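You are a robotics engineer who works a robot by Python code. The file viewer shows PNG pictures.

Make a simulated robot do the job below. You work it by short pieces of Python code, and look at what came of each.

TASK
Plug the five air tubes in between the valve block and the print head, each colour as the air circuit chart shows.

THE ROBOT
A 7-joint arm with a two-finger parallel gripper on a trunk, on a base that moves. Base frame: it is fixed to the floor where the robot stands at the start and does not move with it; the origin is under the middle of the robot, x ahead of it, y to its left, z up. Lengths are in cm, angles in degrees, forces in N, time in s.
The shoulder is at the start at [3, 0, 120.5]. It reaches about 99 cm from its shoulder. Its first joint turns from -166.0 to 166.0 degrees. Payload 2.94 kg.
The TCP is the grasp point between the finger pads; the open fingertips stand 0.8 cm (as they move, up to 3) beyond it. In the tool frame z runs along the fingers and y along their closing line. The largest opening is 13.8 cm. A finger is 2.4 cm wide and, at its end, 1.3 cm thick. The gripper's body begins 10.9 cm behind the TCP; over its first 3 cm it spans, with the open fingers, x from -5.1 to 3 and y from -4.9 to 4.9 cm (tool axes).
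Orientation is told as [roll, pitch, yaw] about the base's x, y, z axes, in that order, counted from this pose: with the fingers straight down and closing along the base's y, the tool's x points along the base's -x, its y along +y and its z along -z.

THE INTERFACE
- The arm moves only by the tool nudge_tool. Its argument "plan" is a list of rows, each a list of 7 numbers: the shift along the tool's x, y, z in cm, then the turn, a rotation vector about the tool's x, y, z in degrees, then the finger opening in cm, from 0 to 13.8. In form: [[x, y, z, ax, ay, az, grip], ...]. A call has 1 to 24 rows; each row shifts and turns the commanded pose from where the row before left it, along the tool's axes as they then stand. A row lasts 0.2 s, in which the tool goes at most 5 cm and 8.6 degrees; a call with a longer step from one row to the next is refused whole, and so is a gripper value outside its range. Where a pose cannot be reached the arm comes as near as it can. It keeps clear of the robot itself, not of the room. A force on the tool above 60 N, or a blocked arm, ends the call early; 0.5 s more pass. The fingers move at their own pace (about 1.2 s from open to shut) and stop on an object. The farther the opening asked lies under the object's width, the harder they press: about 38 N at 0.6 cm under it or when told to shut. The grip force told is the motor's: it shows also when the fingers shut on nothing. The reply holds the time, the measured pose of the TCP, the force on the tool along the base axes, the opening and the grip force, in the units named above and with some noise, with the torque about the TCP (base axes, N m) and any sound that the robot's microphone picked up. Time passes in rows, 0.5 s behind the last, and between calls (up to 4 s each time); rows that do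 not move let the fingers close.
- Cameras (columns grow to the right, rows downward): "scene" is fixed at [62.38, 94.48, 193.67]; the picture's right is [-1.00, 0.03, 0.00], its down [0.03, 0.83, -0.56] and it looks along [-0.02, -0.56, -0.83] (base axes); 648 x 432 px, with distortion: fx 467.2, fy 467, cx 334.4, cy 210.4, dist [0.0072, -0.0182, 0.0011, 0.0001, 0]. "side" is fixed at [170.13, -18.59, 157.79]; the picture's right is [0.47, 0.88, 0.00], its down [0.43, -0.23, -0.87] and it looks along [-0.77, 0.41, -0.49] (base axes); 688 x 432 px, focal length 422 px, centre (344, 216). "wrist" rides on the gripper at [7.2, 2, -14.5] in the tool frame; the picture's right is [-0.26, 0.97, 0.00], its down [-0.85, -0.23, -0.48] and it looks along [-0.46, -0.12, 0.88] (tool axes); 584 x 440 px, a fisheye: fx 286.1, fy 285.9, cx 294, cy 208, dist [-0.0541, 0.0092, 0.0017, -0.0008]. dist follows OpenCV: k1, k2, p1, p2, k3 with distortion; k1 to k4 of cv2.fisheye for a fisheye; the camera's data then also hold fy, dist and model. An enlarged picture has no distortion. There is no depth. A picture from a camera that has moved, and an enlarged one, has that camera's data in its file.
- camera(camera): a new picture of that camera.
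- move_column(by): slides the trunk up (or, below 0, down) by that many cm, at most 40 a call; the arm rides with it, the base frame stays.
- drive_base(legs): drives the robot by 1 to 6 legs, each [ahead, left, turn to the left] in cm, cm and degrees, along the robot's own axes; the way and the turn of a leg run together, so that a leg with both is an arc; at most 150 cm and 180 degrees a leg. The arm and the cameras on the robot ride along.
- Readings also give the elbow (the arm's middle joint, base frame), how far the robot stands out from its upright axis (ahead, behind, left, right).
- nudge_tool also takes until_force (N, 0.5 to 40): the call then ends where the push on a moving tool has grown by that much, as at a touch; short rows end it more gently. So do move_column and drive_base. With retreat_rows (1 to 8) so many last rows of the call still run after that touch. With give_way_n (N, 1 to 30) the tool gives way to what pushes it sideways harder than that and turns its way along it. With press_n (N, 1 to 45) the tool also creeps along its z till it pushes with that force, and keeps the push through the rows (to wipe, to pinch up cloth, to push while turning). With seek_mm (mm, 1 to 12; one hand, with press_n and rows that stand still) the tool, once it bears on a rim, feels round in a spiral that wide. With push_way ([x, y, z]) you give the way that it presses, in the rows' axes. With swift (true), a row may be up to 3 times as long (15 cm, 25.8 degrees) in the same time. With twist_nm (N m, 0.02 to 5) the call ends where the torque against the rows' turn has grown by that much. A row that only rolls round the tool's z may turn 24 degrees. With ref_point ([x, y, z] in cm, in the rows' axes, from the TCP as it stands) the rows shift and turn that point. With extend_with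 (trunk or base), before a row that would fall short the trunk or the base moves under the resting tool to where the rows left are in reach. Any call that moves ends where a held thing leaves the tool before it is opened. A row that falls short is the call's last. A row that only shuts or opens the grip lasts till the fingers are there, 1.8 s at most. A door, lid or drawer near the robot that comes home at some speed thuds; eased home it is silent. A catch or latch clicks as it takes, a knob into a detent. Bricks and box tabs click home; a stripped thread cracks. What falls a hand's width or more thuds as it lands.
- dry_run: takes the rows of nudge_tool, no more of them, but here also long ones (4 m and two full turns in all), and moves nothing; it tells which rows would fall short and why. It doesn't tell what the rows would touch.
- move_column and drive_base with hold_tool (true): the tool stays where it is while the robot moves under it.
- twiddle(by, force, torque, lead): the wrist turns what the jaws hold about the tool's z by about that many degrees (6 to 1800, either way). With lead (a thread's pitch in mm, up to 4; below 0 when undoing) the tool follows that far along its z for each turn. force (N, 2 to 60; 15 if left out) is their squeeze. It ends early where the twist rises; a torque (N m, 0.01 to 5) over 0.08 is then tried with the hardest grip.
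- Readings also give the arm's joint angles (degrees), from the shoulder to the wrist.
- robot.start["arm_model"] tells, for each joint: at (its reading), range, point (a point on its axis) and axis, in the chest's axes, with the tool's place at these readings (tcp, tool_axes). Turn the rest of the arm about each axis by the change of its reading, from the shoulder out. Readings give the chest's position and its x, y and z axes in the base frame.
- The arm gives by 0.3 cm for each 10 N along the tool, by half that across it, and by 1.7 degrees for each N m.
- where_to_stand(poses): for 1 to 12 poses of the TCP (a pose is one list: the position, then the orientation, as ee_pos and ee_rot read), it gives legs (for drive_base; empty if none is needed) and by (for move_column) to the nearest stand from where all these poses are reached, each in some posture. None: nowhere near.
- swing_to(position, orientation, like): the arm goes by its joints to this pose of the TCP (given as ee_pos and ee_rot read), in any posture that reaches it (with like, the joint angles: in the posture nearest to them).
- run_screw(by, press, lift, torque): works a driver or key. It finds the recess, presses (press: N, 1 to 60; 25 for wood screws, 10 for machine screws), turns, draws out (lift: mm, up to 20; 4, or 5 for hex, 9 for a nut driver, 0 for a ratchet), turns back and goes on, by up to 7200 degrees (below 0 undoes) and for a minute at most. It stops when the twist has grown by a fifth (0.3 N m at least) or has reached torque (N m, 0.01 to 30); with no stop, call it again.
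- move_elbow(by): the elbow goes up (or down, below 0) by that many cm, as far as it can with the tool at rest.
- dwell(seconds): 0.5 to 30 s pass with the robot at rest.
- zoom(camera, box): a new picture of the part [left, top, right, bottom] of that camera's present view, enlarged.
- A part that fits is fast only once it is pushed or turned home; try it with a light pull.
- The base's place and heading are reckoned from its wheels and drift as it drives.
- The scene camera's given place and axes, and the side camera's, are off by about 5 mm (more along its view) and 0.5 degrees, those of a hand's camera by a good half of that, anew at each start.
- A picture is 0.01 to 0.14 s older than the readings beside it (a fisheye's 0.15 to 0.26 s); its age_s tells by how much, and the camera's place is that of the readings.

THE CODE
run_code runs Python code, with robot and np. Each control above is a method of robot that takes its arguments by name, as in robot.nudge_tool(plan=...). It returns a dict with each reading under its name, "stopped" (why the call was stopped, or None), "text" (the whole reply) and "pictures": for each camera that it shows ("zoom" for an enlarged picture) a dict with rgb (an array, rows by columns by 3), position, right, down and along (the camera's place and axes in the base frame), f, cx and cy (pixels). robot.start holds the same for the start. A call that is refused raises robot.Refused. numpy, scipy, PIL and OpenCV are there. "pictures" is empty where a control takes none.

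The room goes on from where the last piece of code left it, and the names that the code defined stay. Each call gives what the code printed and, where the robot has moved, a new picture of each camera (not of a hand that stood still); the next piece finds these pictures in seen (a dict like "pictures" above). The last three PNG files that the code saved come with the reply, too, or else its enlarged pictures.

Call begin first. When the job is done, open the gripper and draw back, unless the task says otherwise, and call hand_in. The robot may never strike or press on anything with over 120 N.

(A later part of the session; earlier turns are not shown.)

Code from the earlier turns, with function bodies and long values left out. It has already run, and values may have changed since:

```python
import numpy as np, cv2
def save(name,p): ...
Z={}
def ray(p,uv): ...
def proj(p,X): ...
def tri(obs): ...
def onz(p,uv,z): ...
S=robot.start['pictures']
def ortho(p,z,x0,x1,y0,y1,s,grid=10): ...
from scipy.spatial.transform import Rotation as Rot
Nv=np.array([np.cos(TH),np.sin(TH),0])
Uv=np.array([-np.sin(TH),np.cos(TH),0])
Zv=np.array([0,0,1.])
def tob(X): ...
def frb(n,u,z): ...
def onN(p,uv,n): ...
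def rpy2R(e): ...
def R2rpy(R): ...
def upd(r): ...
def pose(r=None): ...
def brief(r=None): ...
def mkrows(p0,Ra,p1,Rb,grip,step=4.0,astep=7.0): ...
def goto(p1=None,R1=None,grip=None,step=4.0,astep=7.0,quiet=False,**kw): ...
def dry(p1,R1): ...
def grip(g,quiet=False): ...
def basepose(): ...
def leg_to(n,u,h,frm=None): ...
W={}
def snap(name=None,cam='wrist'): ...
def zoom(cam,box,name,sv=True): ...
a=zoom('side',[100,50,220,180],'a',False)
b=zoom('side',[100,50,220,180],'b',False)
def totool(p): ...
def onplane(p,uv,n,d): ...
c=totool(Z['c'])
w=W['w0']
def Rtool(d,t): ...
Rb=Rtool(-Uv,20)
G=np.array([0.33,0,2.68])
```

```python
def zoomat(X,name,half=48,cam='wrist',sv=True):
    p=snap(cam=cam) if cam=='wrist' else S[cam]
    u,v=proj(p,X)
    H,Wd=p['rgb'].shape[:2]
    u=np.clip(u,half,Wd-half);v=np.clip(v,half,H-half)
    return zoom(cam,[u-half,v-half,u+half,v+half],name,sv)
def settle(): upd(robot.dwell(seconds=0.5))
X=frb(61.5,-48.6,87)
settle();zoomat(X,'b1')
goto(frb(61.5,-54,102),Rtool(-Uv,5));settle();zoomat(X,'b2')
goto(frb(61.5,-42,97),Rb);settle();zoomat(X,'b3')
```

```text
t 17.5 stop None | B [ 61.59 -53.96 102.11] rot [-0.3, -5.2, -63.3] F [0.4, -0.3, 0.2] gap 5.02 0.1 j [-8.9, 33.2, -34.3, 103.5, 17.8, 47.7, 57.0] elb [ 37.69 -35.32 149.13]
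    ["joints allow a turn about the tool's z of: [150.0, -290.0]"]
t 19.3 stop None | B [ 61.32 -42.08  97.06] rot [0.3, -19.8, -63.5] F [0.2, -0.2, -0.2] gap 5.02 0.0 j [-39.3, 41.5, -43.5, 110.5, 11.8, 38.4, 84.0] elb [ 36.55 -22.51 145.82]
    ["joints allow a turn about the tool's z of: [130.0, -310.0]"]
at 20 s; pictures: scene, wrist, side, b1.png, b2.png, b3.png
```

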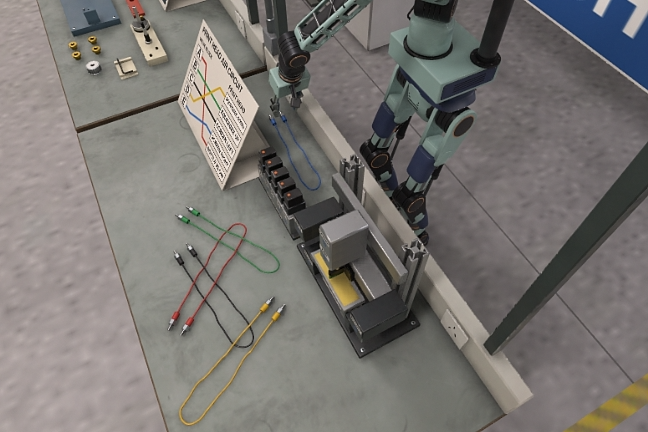

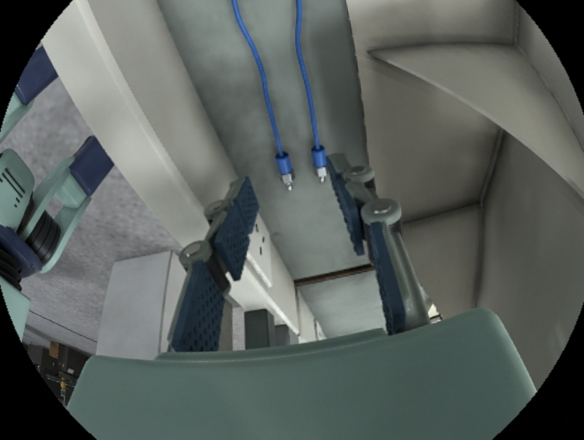

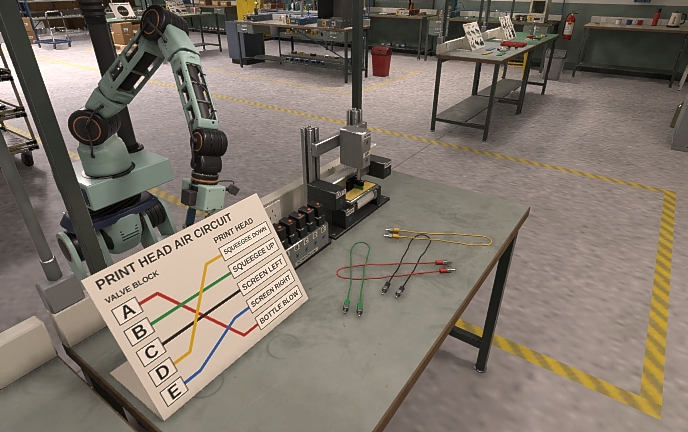

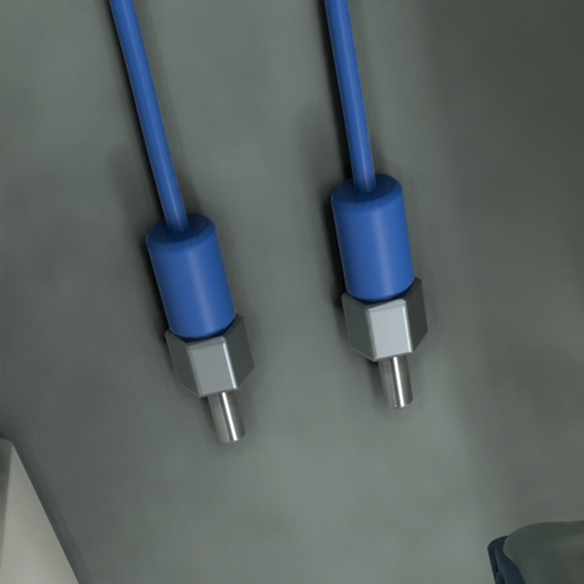

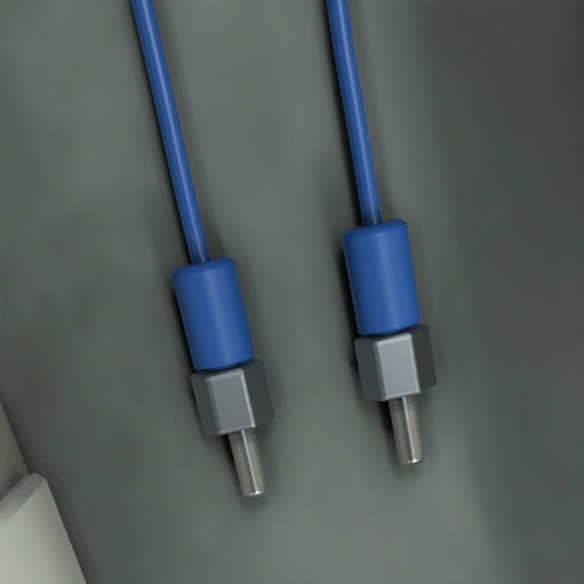

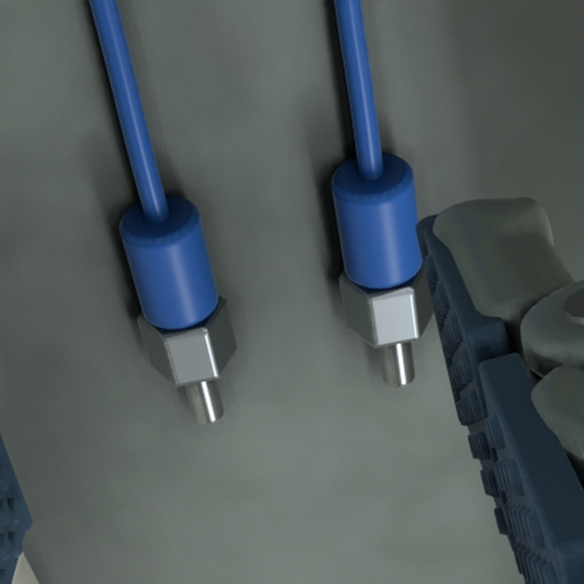

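```python
b1,b2,b3=Z['b1'],Z['b2'],Z['b3']
F={'rear':[(366,187),(372,224),(371,174)],'tip':[(402,401),(412,461),(400,378)],
 'hexTL0':[(370,308),(376,341),(371,295)],'hexTR0':[(403,301),(410,334),(411,288)],'hexTL1':[(377,359),(384,397),(378,345)],'hexTR1':[(410,351),(418,391),(417,338)],
 'rear2':[(178,226),(200,262),(158,215)],'tip2':[(233,435),(253,493),(210,415)]}
for k,v in F.items():
    X,e=tri(list(zip((b1,b2,b3),v)));print(k,tob(X),e)
def dist(p,a,b,z): return np.linalg.norm(onz(p,a,z)-onz(p,b,z))
print('sleeve',dist(b2,(349,285),(413,274),87.1),'hex',dist(b2,(359,372),(434,358),87.1),'stem',dist(b2,(393,430),(420,426),87.1),'tube',dist(b2,(345,120),(364,117),86.7))
```

```text
rear [ 63.4  -47.14  85.96] [0.07, 0.02, 0.04]
tip [ 63.08 -51.79  86.  ] [0.08, 0.04, 0.05]
hexTL0 [ 62.93 -49.17  86.58] [0.04, 0.02, 0.03]
hexTR0 [ 63.61 -49.23  86.59] [0.05, 0.02, 0.03]
hexTL1 [ 62.82 -50.24  86.68] [0.05, 0.03, 0.03]
hexTR1 [ 63.52 -50.31  86.65] [0.07, 0.03, 0.05]
rear2 [ 59.8  -46.87  85.92] [0.07, 0.03, 0.05]
tip2 [ 59.46 -51.5   86.04] [0.08, 0.06, 0.05]
sleeve 1.2965444063805478 hex 1.5743492490756328 stem 0.5785298899175173 tube 0.3668329734133404
at 20 s; pictures: none, as the robot has not moved
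```

```python
d=frb(-0.32,-4.65,0);d/=np.linalg.norm(d)
Rb=Rtool(d,20)
C=frb(63.33,-48.15,86.0)
goto(C+[0,0,6]-Rb@G,Rb,grip=2.3)
settle()
goto(C+[0,0,2]-Rb@G,Rb,step=1.5);settle()
goto(C+[0,0,2]-Rb@G,Rb);settle();brief()
print(tob(pose()[0]+pose()[1]@G))
zoomat(C,'b4',60)
```

```text
t 20.6 stop None | B [ 63.43 -47.49  94.7 ] rot [-0.1, -19.9, -67.3] F [-0.6, 0.1, -0.5] gap 2.32 0.1 j [-29.5, 46.9, -41.2, 104.8, 14.3, 38.1, 80.6] elb [ 41.13 -25.12 143.08]
    ["joints allow a turn about the tool's z of: [130.0, -310.0]"]
t 22.1 stop None | B [ 63.49 -47.62  90.68] rot [0.2, -20.0, -68.0] F [0.2, -0.5, 0.4] gap 2.32 0.1 j [-27.5, 51.5, -38.4, 104.4, 16.5, 33.9, 80.9] elb [ 43.06 -24.84 140.93]
    ["joints allow a turn about the tool's z of: [130.0, -310.0]"]
t 23.0 stop None | B [ 63.36 -47.47  90.6 ] rot [-0.3, -19.8, -67.2] F [0.5, 0.4, 0.5] gap 2.32 0.0 j [-27.2, 51.3, -38.2, 104.4, 16.4, 34.2, 80.3] elb [ 42.64 -25.32 141.07]
    ["joints allow a turn about the tool's z of: [130.0, -310.0]"]
t 23.5 stop None | B [ 63.36 -47.46  90.61] rot [-0.3, -19.8, -67.2] F [-0.28, 0.39, 0.32] gap 2.32 0.1 j [-27.2, 51.3, -38.2, 104.4, 16.4, 34.2, 80.3] elb [ 42.64 -25.32 141.07]
[ 63.31 -48.05  87.98]
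at 24 s; pictures: scene, wrist, side, b4.png
```

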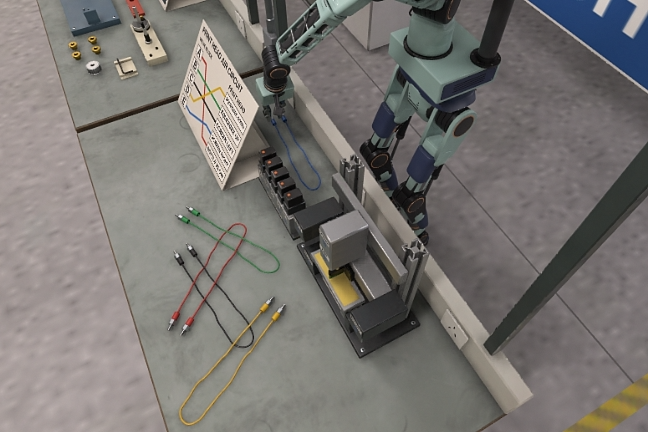

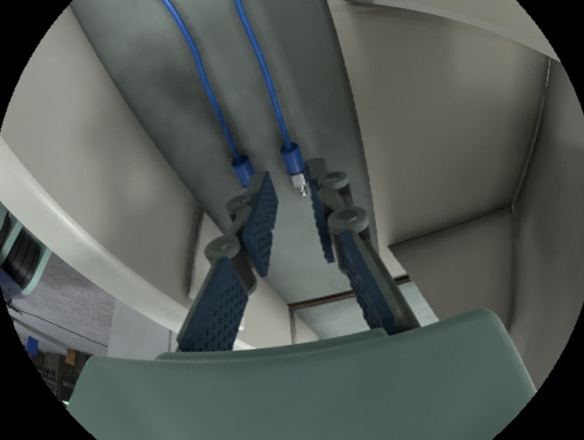

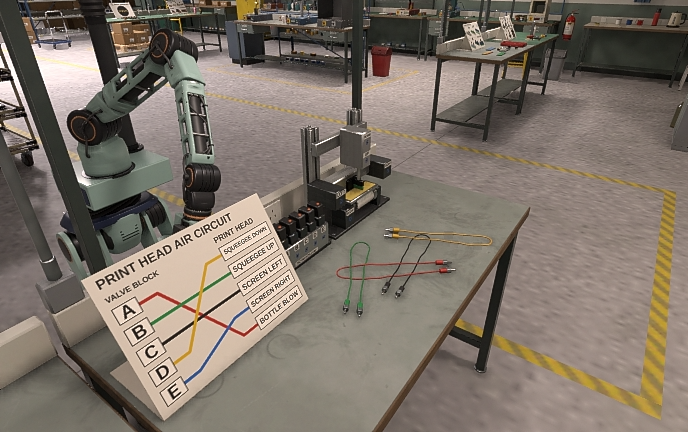

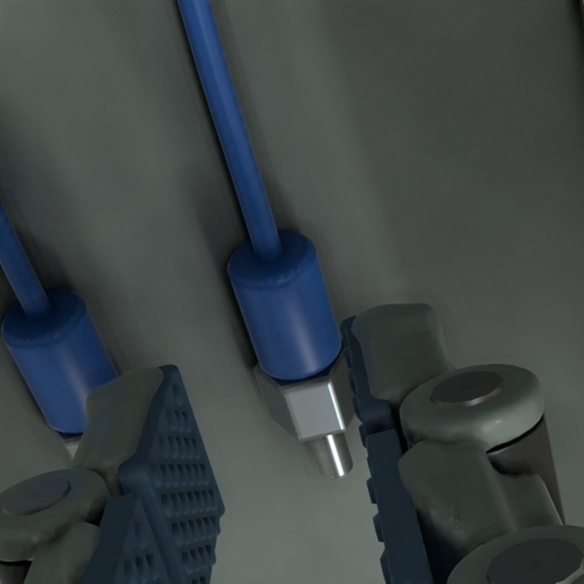

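```python
def move(dv,grip=None,step=4.0,quiet=False,**kw):
    p,R=pose();return goto(p+np.array(dv,float),R,grip=grip,step=step,quiet=quiet,**kw)
def gpt(): p,R=pose();return p+R@G
move([0,0,-2.8],step=0.2,until_force=2.5);settle();brief();print(tob(gpt()))
zoomat(C,'b5',60)
```

```text
t 26.7 stop stopped in row 13: the force on the tool changed by as much as was asked; the commanded pose now lies on the row's line, as far along as the tool got | B [ 63.23 -47.4   88.16] rot [-0.3, -19.8, -67.2] F [0.3, 0.1, 0.4] gap 2.32 0.0 j [-26.3, 54.0, -36.5, 104.0, 17.6, 31.8, 80.4] elb [ 44.03 -25.21 139.54]
    ["joints allow a turn about the tool's z of: [130.0, -310.0]", "stopped in row 13: the force on the tool changed by as much as was asked; the commanded pose now lies on the row's line, as far along as the tool got"]
t 27.2 stop None | B [ 63.24 -47.42  88.16] rot [-0.3, -19.8, -67.2] F [0.24, -0.13, 0.0] gap 2.32 0.0 j [-26.3, 54.0, -36.5, 103.9, 17.5, 31.9, 80.4] elb [ 44.03 -25.21 139.54]
[ 63.18 -48.01  85.53]
at 27 s; pictures: scene, wrist, side, b5.png
```

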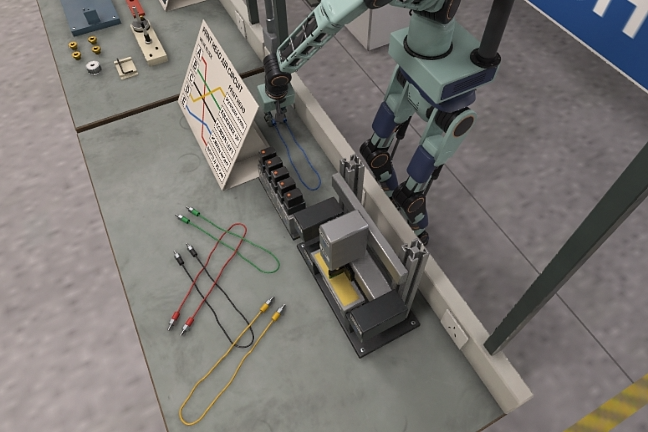

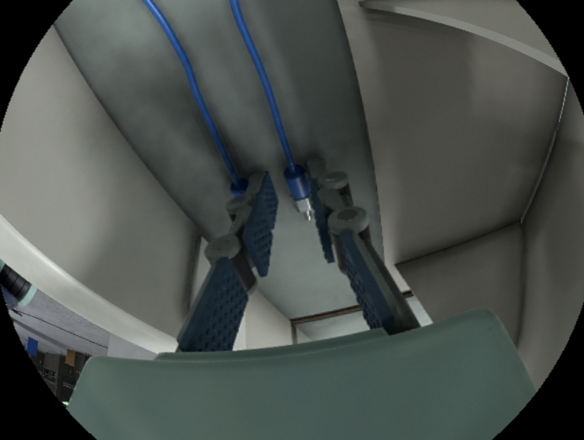

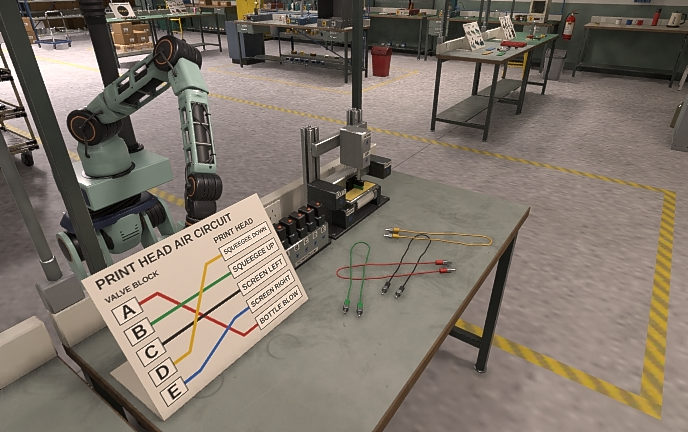

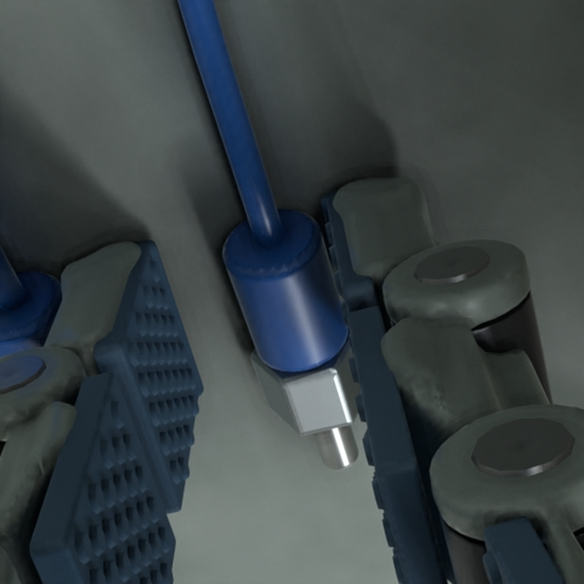

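```python
b4,b5=Z['b4'],Z['b5']
for k,o in {'rear':[(b2,(372,224)),(b4,(268,252)),(b5,(268,237))],'tip':[(b2,(412,461)),(b4,(338,467)),(b5,(340,457))]}.items():
    X,e=tri(o);p,R=pose();print(k,tob(X),e,R.T@(X-p))
move(0.2*Nv+[0,0,0.12]);settle()
grip(0);settle();brief();print(tob(gpt()))
zoomat(C,'b6',60)
```

```text
rear [ 63.33 -47.17  85.74] [0.05, 0.06, 0.03] [1.06 0.09 2.19]
tip [ 63.   -51.85  85.83] [0.04, 0.04, 0.02] [-3.38  0.07  3.7 ]
t 27.7 stop None | B [ 63.49 -47.42  88.29] rot [-0.3, -19.8, -67.2] F [-0.8, 0.7, -0.4] gap 2.32 0.0 j [-26.2, 54.1, -36.6, 103.4, 17.5, 32.3, 80.5] elb [ 44.07 -25.   139.34]
    ["joints allow a turn about the tool's z of: [120.0, -310.0]"]
t 29.4 stop None | B [ 63.48 -47.43  88.29] rot [-0.3, -19.8, -67.2] F [0.03, -0.11, 0.08] gap 1.38 37.7 j [-26.2, 54.1, -36.6, 103.5, 17.5, 32.2, 80.4] elb [ 44.07 -25.   139.34]
    ["joints allow a turn about the tool's z of: [120.0, -310.0]"]
t 29.9 stop None | B [ 63.49 -47.42  88.29] rot [-0.3, -19.8, -67.2] F [0.2, -0.28, -0.21] gap 1.38 37.9 j [-26.2, 54.1, -36.6, 103.5, 17.5, 32.2, 80.4] elb [ 44.07 -25.   139.34]
[ 63.44 -48.02  85.66]
at 30 s; pictures: scene, wrist, side, b6.png
```

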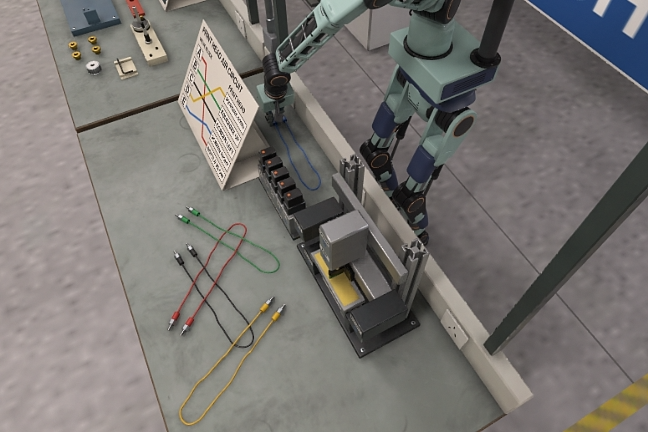

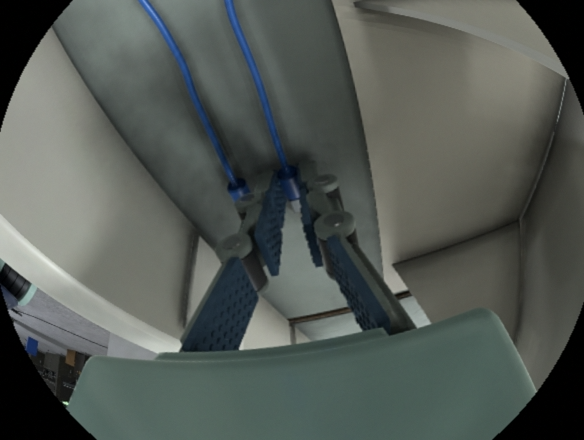

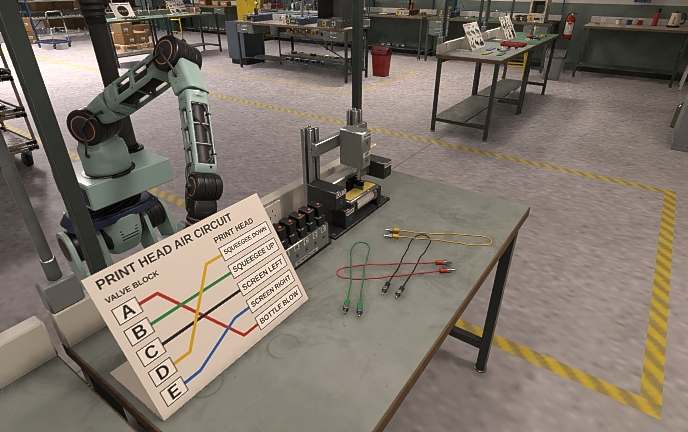

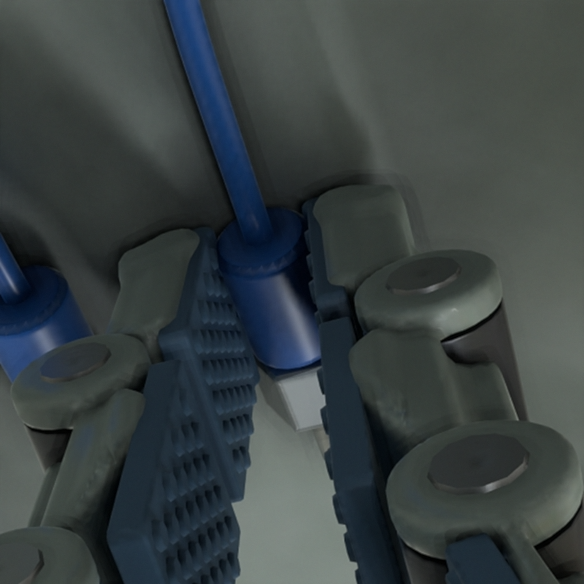

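```python
move([0,0,3],step=1)
move(frb(-2.5,5,14),step=2);settle()
zoom('wrist',[245,140,345,240],'b7')
zoom('scene',[230,20,380,210],'s1')
```

```text
t 31.0 stop None | B [ 63.53 -47.46  91.28] rot [-0.4, -19.7, -67.2] F [-0.7, -0.7, -0.8] gap 1.38 38.2 j [-27.6, 50.7, -38.6, 104.1, 16.1, 35.1, 80.4] elb [ 42.39 -25.1  141.04]
    ["joints allow a turn about the tool's z of: [130.0, -310.0]"]
t 32.9 stop None | B [ 60.9  -42.44 105.31] rot [-0.3, -19.8, -67.3] F [0.0, 0.6, 0.5] gap 1.38 38.4 j [-43.2, 33.9, -50.0, 107.1, 7.1, 50.7, 87.2] elb [ 33.21 -23.76 149.34]
    ["joints allow a turn about the tool's z of: [130.0, -290.0]"]
at 33 s; pictures: scene, wrist, side, b7.png, s1.png
```

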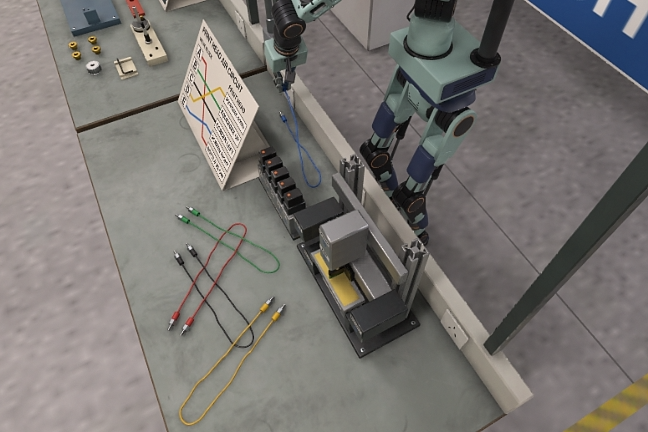

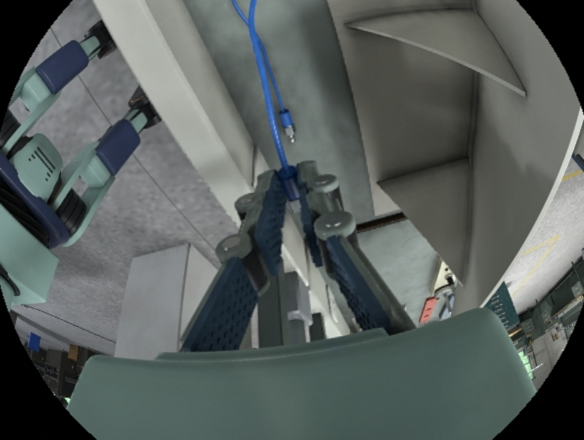

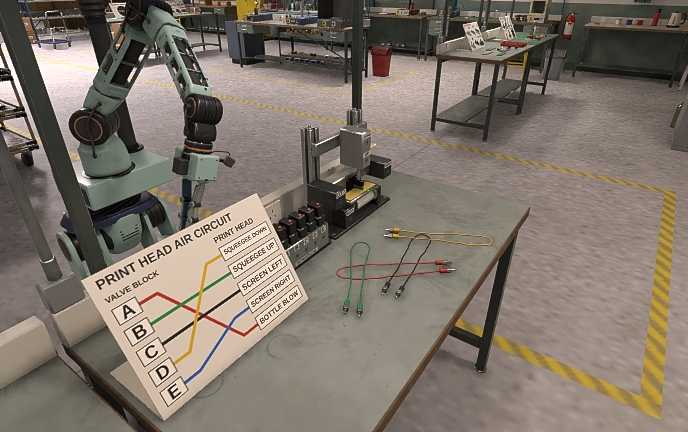

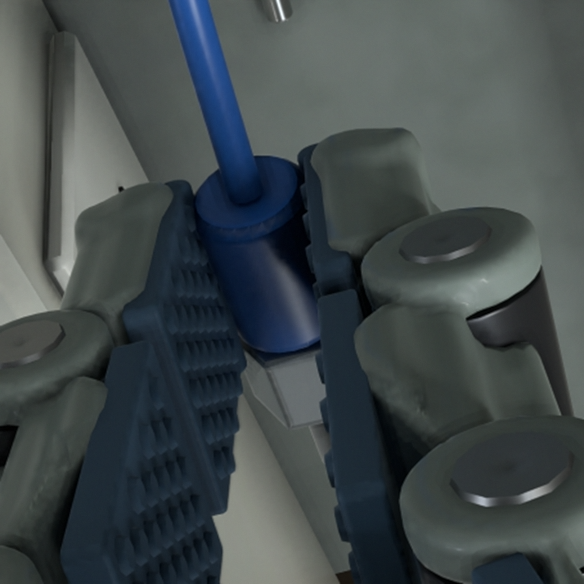

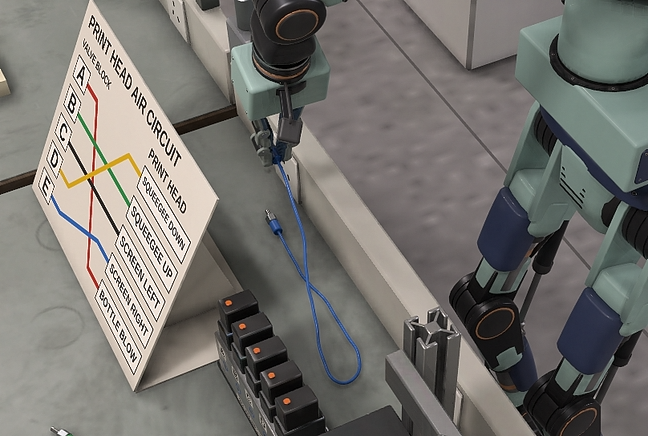

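```python
p,R=pose()
goto(frb(57,-39,121),R,step=2);settle()
zoom('scene',[230,0,380,190],'s1')
zoom('side',[100,0,300,220],'s2')
```

```text
t 35.7 stop None | B [ 57.08 -38.94 120.98] rot [-0.3, -19.8, -67.3] F [0.4, -0.3, 0.5] gap 1.38 38.2 j [-59.6, 15.6, -59.3, 101.2, -6.7, 72.8, 96.6] elb [ 23.6  -28.37 154.86]
    ["joints allow a turn about the tool's z of: [140.0, -280.0]"]
at 37 s; pictures: scene, wrist, side, s1.png, s2.png
```

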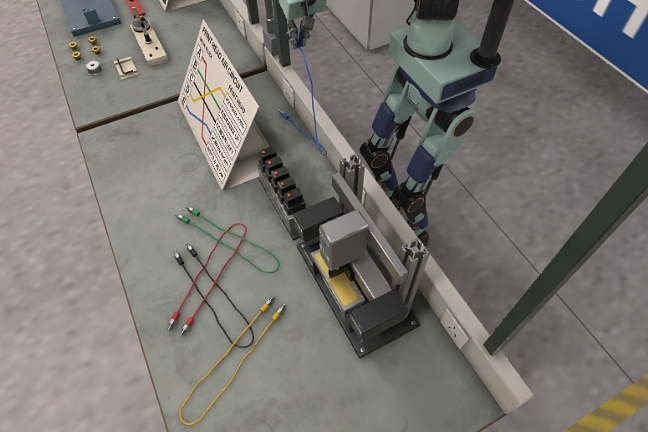

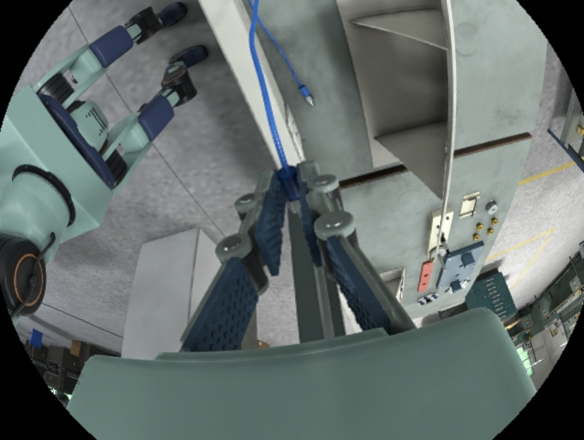

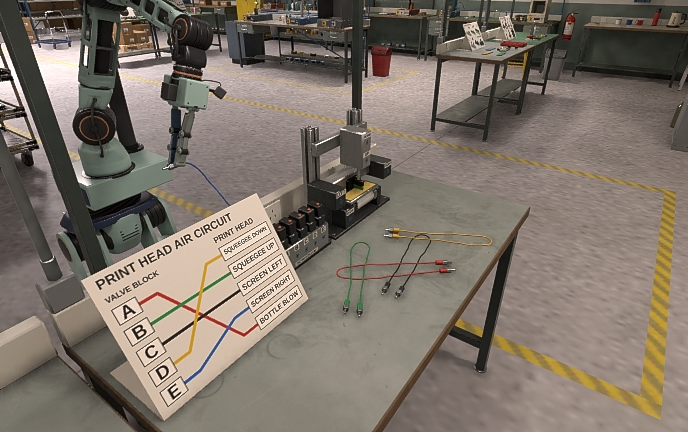

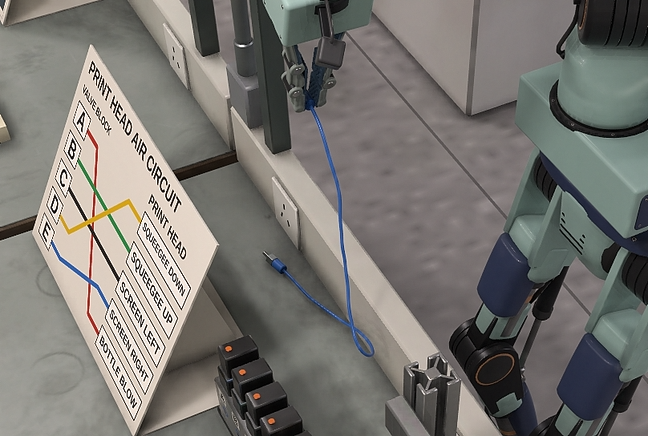

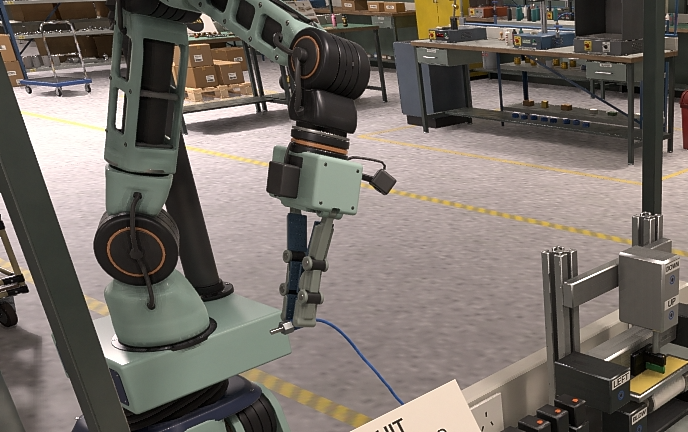

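```python
p,R=pose()
R1=Rot.from_rotvec(-Uv*np.radians(55)).as_matrix()@R
print(tob(R1[:,2]))
dry(frb(59,-38,138),R1)
goto(frb(59,-38,138),R1,step=1.5,astep=4);settle()
zoom('side',[80,0,300,220],'s2')
```

```text
[ 0.75 -0.34 -0.56]
every row is in reach
t 39.7 stop None | B [ 58.98 -38.04 138.03] rot [55.2, -8.3, -81.9] F [0.4, 0.1, -0.7] gap 1.38 37.4 j [-65.9, -28.5, -30.4, 121.0, -68.8, 65.2, 159.5] elb [ 10.87 -51.06 153.78]
    ["joints allow a turn about the tool's z of: [10.0, -330.0]"]
at 41 s; pictures: scene, wrist, side, s2.png
```

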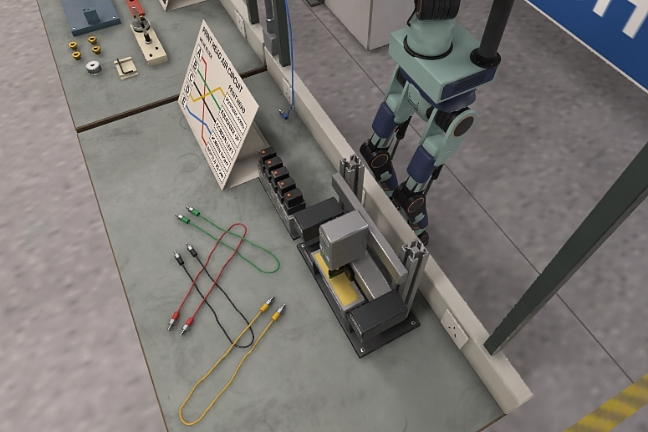

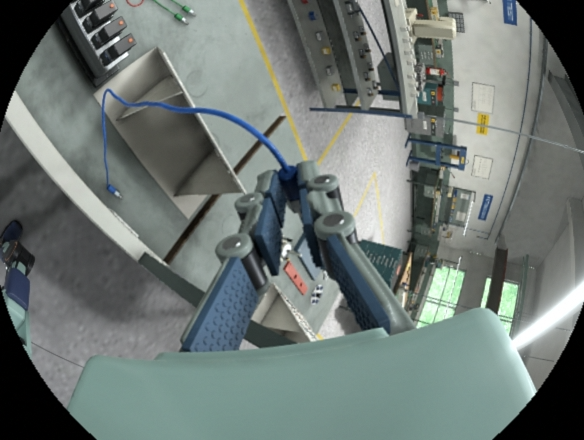

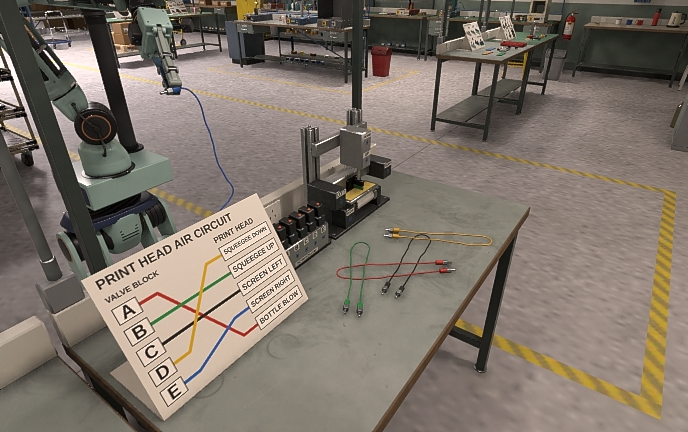

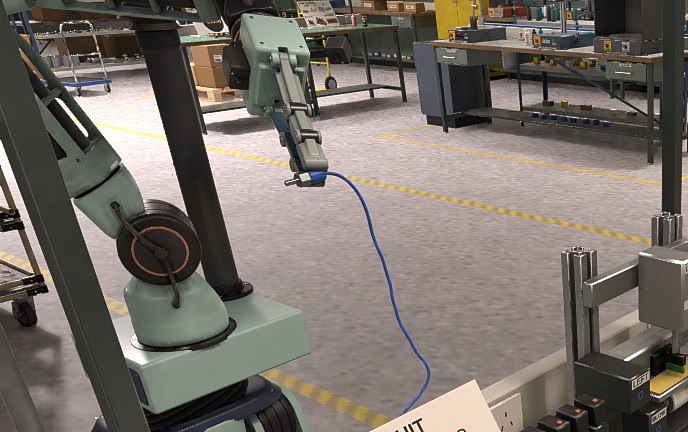

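```python
R1=Rtool(Nv,80)
dry(frb(60,-36,143),R1)
goto(frb(60,-36,143),R1,step=1.5,astep=4);settle()
zoom('side',[80,0,300,220],'s2')
```

```text
every row is in reach
t 46.1 stop None | B [ 59.94 -35.94 143.  ] rot [0.1, -80.2, 26.5] F [-0.3, -0.7, -0.3] gap 1.38 38.2 j [-63.9, -45.7, -31.4, 136.7, -103.1, 42.4, 86.9] elb [  6.43 -59.   147.68]
    ["joints allow a turn about the tool's z of: [90.0, -330.0]"]
at 47 s; pictures: scene, wrist, side, s2.png
```

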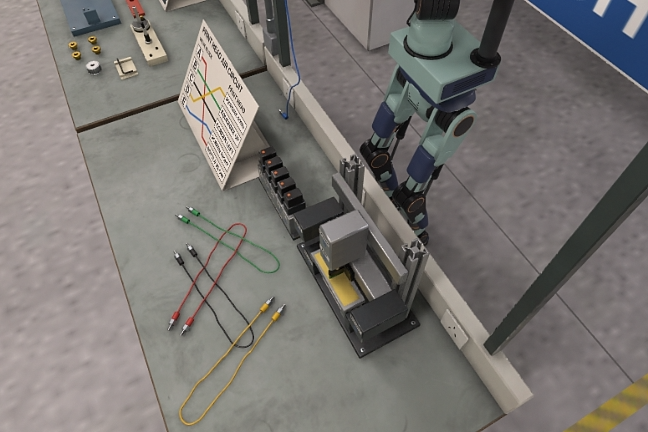

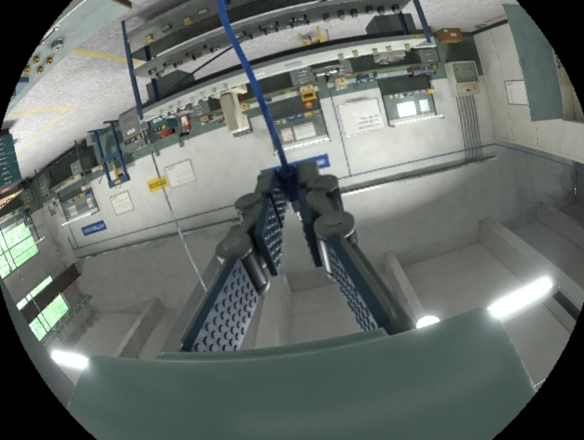

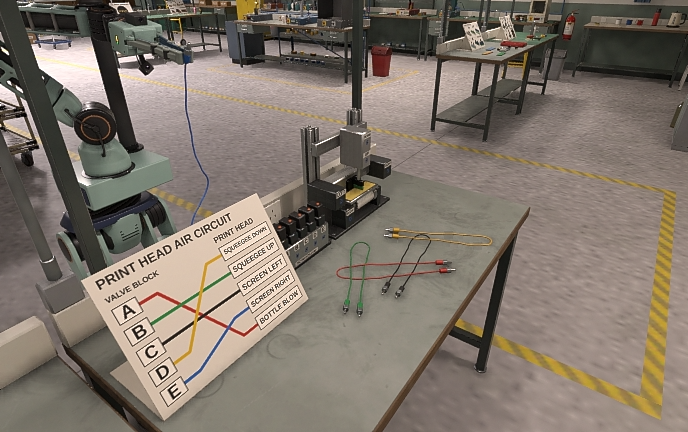

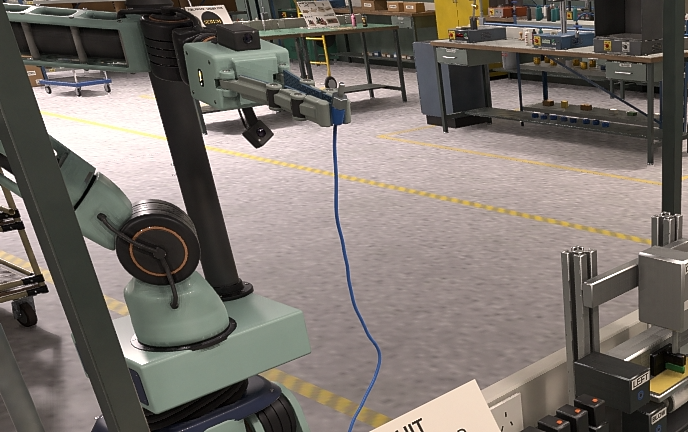

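```python
R1=Rtool(Nv,92)
dry(frb(58,-36,152.5),R1)
goto(frb(58,-36,152.5),R1,step=1.0,astep=4);settle()
zoom('scene',[230,0,380,190],'s1')
zoom('side',[80,0,300,220],'s2')
```

```text
every row is in reach
t 49.0 stop None | B [ 58.   -36.04 152.46] rot [-176.2, -88.0, -157.2] F [-0.1, 0.3, -0.7] gap 1.38 37.9 j [-63.0, -48.6, -25.4, 132.7, -108.8, 44.3, 87.9] elb [  5.24 -59.51 146.61]
    ["joints allow a turn about the tool's z of: [120.0, -330.0]"]
at 51 s; pictures: scene, wrist, side, s1.png, s2.png
```

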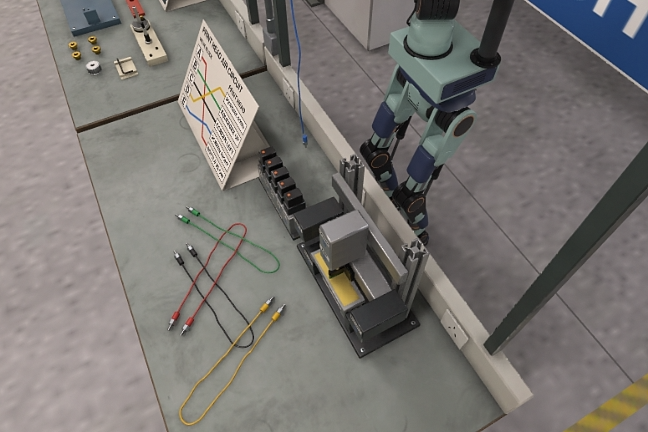

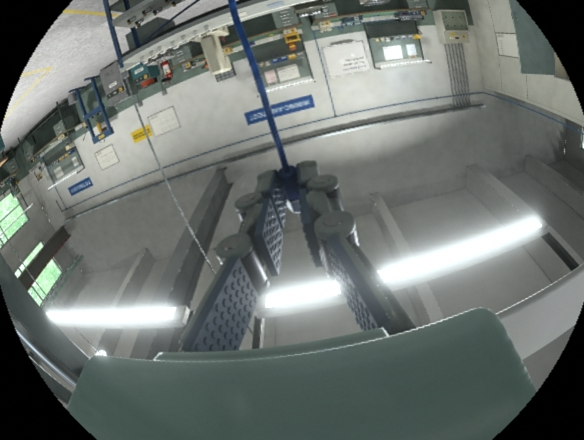

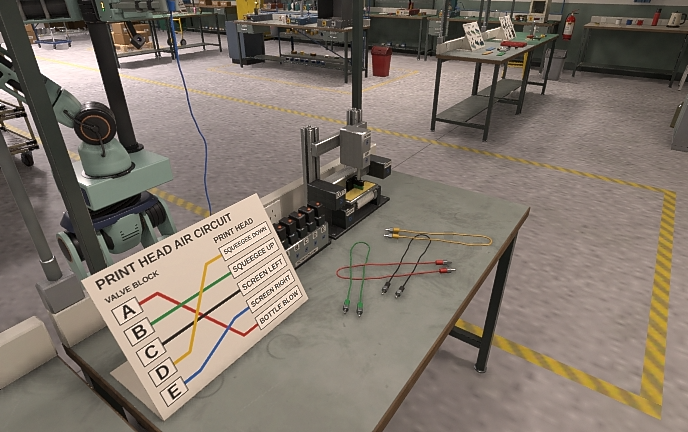

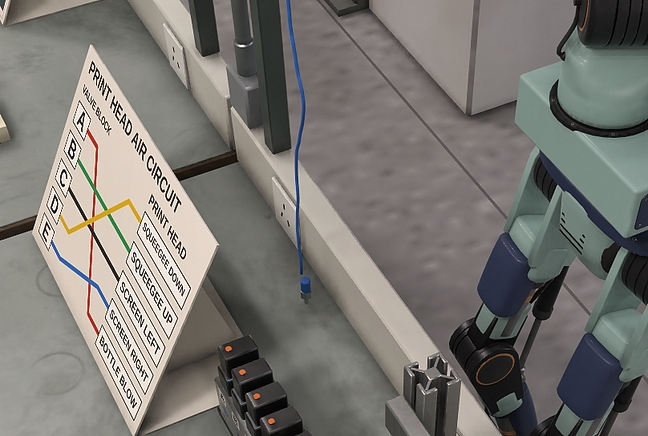

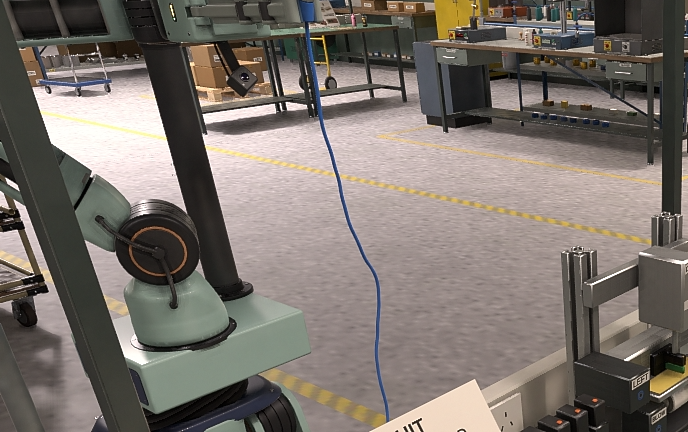

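```python
w=snap('up1');im=w['rgb'].copy()
for (n,z,col) in [(52,161,(255,0,0)),(52,175,(255,255,0)),(52,200,(0,255,0))]:
    for u in range(-100,60,5):
        q=proj(w,frb(n,u,z));cv2.circle(im,(int(q[0]),int(q[1])),2,col,-1)
save('o1.png',cv2.resize(im,None,fx=1.7,fy=1.7))
for q in [(264,300),(541,222),(186,314),(50,316)]: print(q,tob(ray(w,q)))
print(tob(w['position']))
```

```text
(264, 300) [ 0.65 -0.29  0.7 ]
(541, 222) [0.51 0.67 0.54]
(186, 314) [ 0.56 -0.54  0.62]
(50, 316) [ 0.32 -0.88  0.36]
[ 43.74 -34.11 144.8 ]
at 56 s; pictures: o1.png
```

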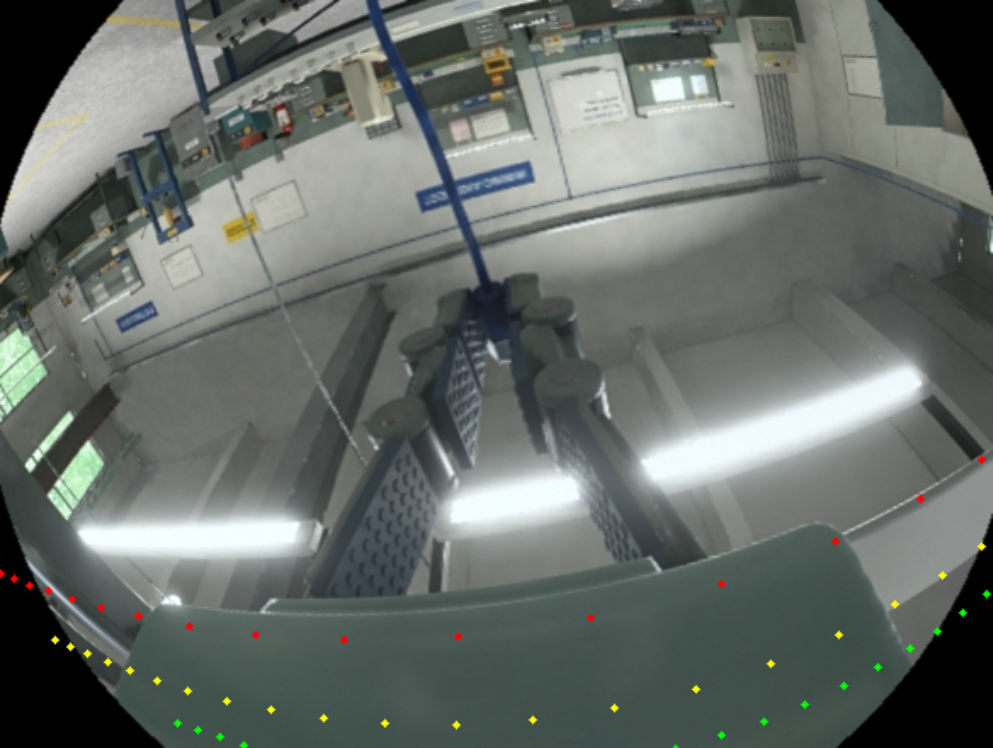

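```python
r=upd(robot.drive_base(legs=[[-14,0,0]],until_force=8));brief();print(tob(basepose()[0]))
move([0,0,14],step=0.6,until_force=6);settle()
zoom('scene',[230,0,380,190],'s1')
```

```text
t 64.3 stop None | B [ 43.72 -36.21 152.49] rot [-176.3, -88.0, -157.2] F [-1.1, 0.2, 0.1] gap 1.38 37.9 j [-63.0, -48.5, -25.4, 132.6, -108.7, 44.3, 87.8] elb [ -9.22 -59.88 146.35]
[ -2.04 -36.79   0.  ]
t 70.3 stop None | B [ 43.85 -36.13 166.45] rot [-175.9, -88.2, -157.8] F [-0.1, 0.2, -0.7] gap 1.38 38.4 j [-65.9, -41.7, -21.5, 107.2, -86.1, 46.7, 61.3] elb [ -6.74 -56.93 149.52]
    ["joints allow a turn about the tool's z of: [110.0, -230.0]"]
at 72 s; pictures: scene, wrist, side, s1.png
```

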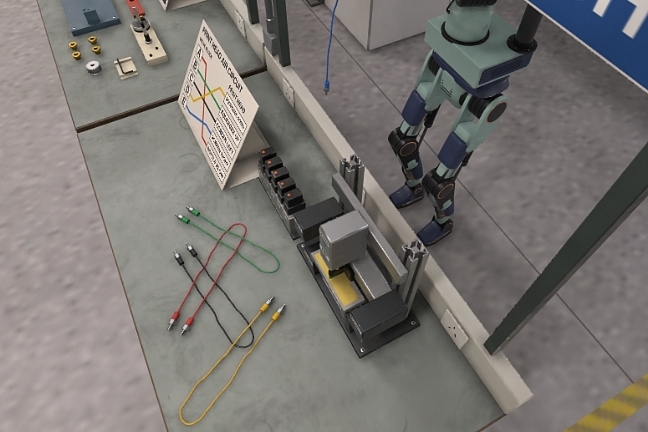

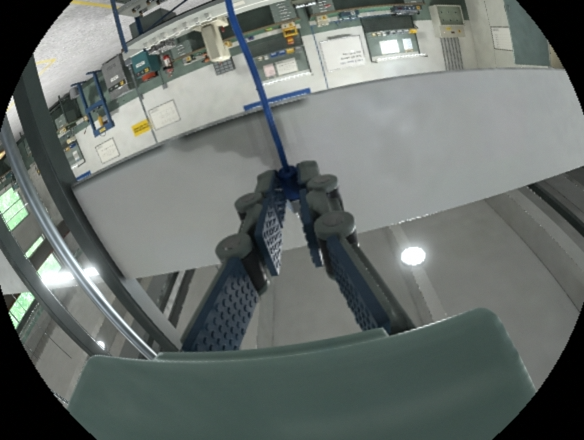

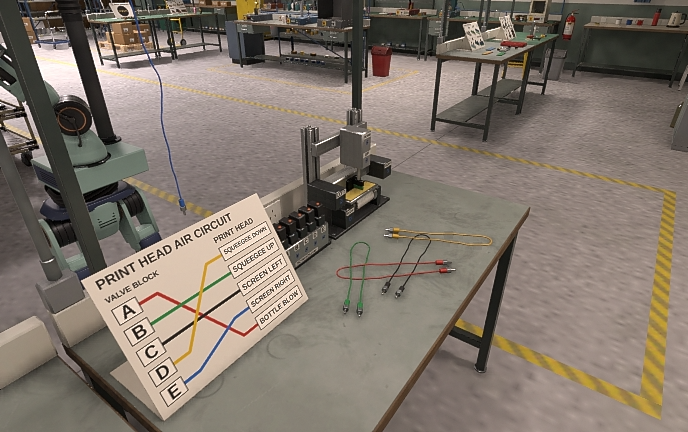

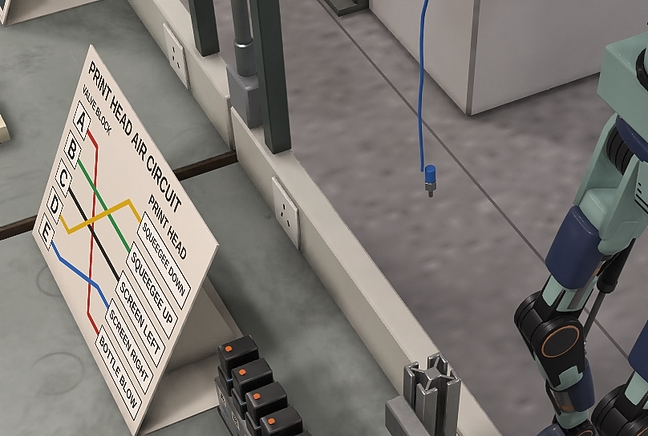

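```python
r=upd(robot.drive_base(legs=[[-18,0,0],[0,0,90],[150,0,0]]));brief();print(tob(basepose()[0]),basepose()[1],r['stands out'])
r=upd(robot.drive_base(legs=[[0,0,-90]]));brief();print(tob(basepose()[0]),basepose()[1],r['stands out'])
```

```text
t 111.8 stop None | B [-16.37 162.8  166.49] rot [-176.4, -88.0, -70.0] F [1.0, 0.2, -0.3] gap 1.38 37.8 j [-65.9, -41.7, -21.5, 107.3, -86.3, 46.7, 61.4] elb [  1.89 111.45 149.62]
[-17.89 117.23   0.  ] 113.3 [48.6, 28.3, 28.3, 28.3]
t 116.2 stop None | B [ 27.73 116.41 166.34] rot [-176.5, -88.0, -158.9] F [-0.2, -0.3, -0.7] gap 1.38 37.5 j [-65.9, -41.8, -21.5, 107.3, -86.2, 46.6, 61.4] elb [-23.62  96.96 149.56]
[-18.1 116.8   0. ] 24.3 [48.6, 28.3, 28.3, 28.3]
at 117 s; pictures: scene, wrist, side
```

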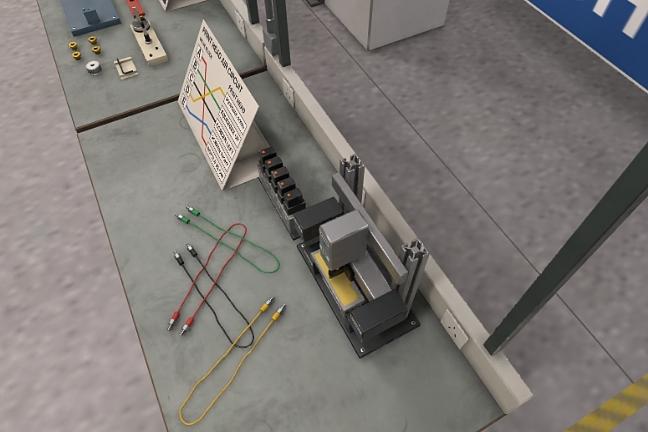

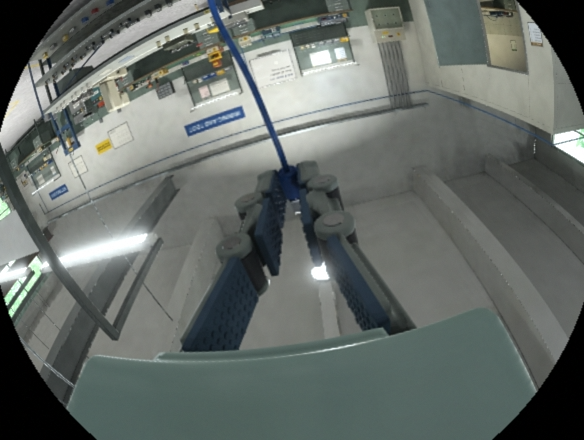

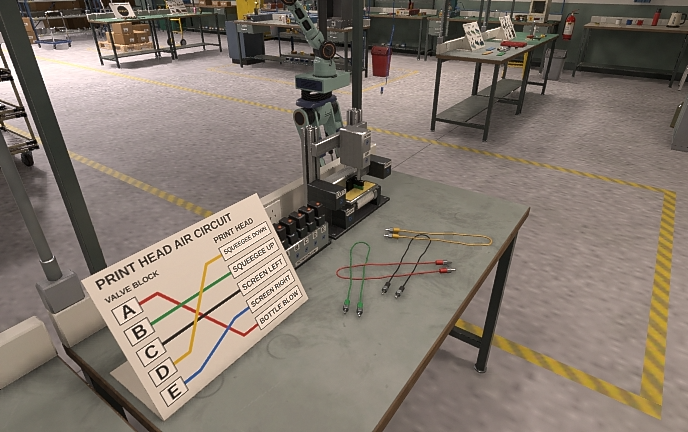

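```python
b,h=basepose();fw=np.array([np.cos(np.radians(h)),np.sin(np.radians(h)),0])
R1=Rtool(fw,45)
dry(b+fw*48+[0,0,158],R1)
goto(b+fw*48+[0,0,158],R1,step=1.5,astep=4);settle()
w=snap('fl');
def orthob(p,z,n0,n1,u0,u1,s,grid=10):
    # picture as seen from the bench front: U to the right, N downward
    us=np.arange(u0,u1,1/s);ns=np.arange(n0,n1,1/s)
    U,N=np.meshgrid(us,ns);P=N.reshape(-1,1)*Nv+U.reshape(-1,1)*Uv+z*Zv
    uv=proj(p,P).astype(np.float32)
    bad=((P-p['position'])@p['along'])<np.linalg.norm(P-p['position'],axis=1)*(0.3 if p.get('model')!='fisheye' else 0.1)
    uv[bad]=-100
    im=cv2.remap(p['rgb'],uv[:,0].reshape(U.shape),uv[:,1].reshape(U.shape),cv2.INTER_CUBIC).copy()
    for u in range(int(np.ceil(u0/grid)*grid),int(u1),grid):
        c=int((u-u0)*s);cv2.putText(im,str(u),(c+2,12),0,0.38,(255,255,0),1)
        for n in range(int(np.ceil(n0/grid)*grid),int(n1),grid): cv2.circle(im,(c,int((n-n0)*s)),1,(255,255,0),-1)
    for n in range(int(np.ceil(n0/grid)*grid),int(n1),grid): cv2.putText(im,str(n),(2,int((n-n0)*s)+4),0,0.38,(255,255,0),1)
    return im
save('o1.png',orthob(w,0,0,450,-150,300,2,50))
```

```text
every row is in reach
t 124.8 stop None | B [ 29.83 115.06 158.18] rot [-0.3, -44.8, 24.4] F [-0.3, 0.4, -0.6] gap 1.38 37.4 j [-87.4, -23.5, -47.6, 68.8, -41.8, 85.2, 23.8] elb [-13.46 104.81 154.45]
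    ["joints allow a turn about the tool's z of: [160.0, -210.0]"]
at 127 s; pictures: scene, wrist, side, o1.png
```

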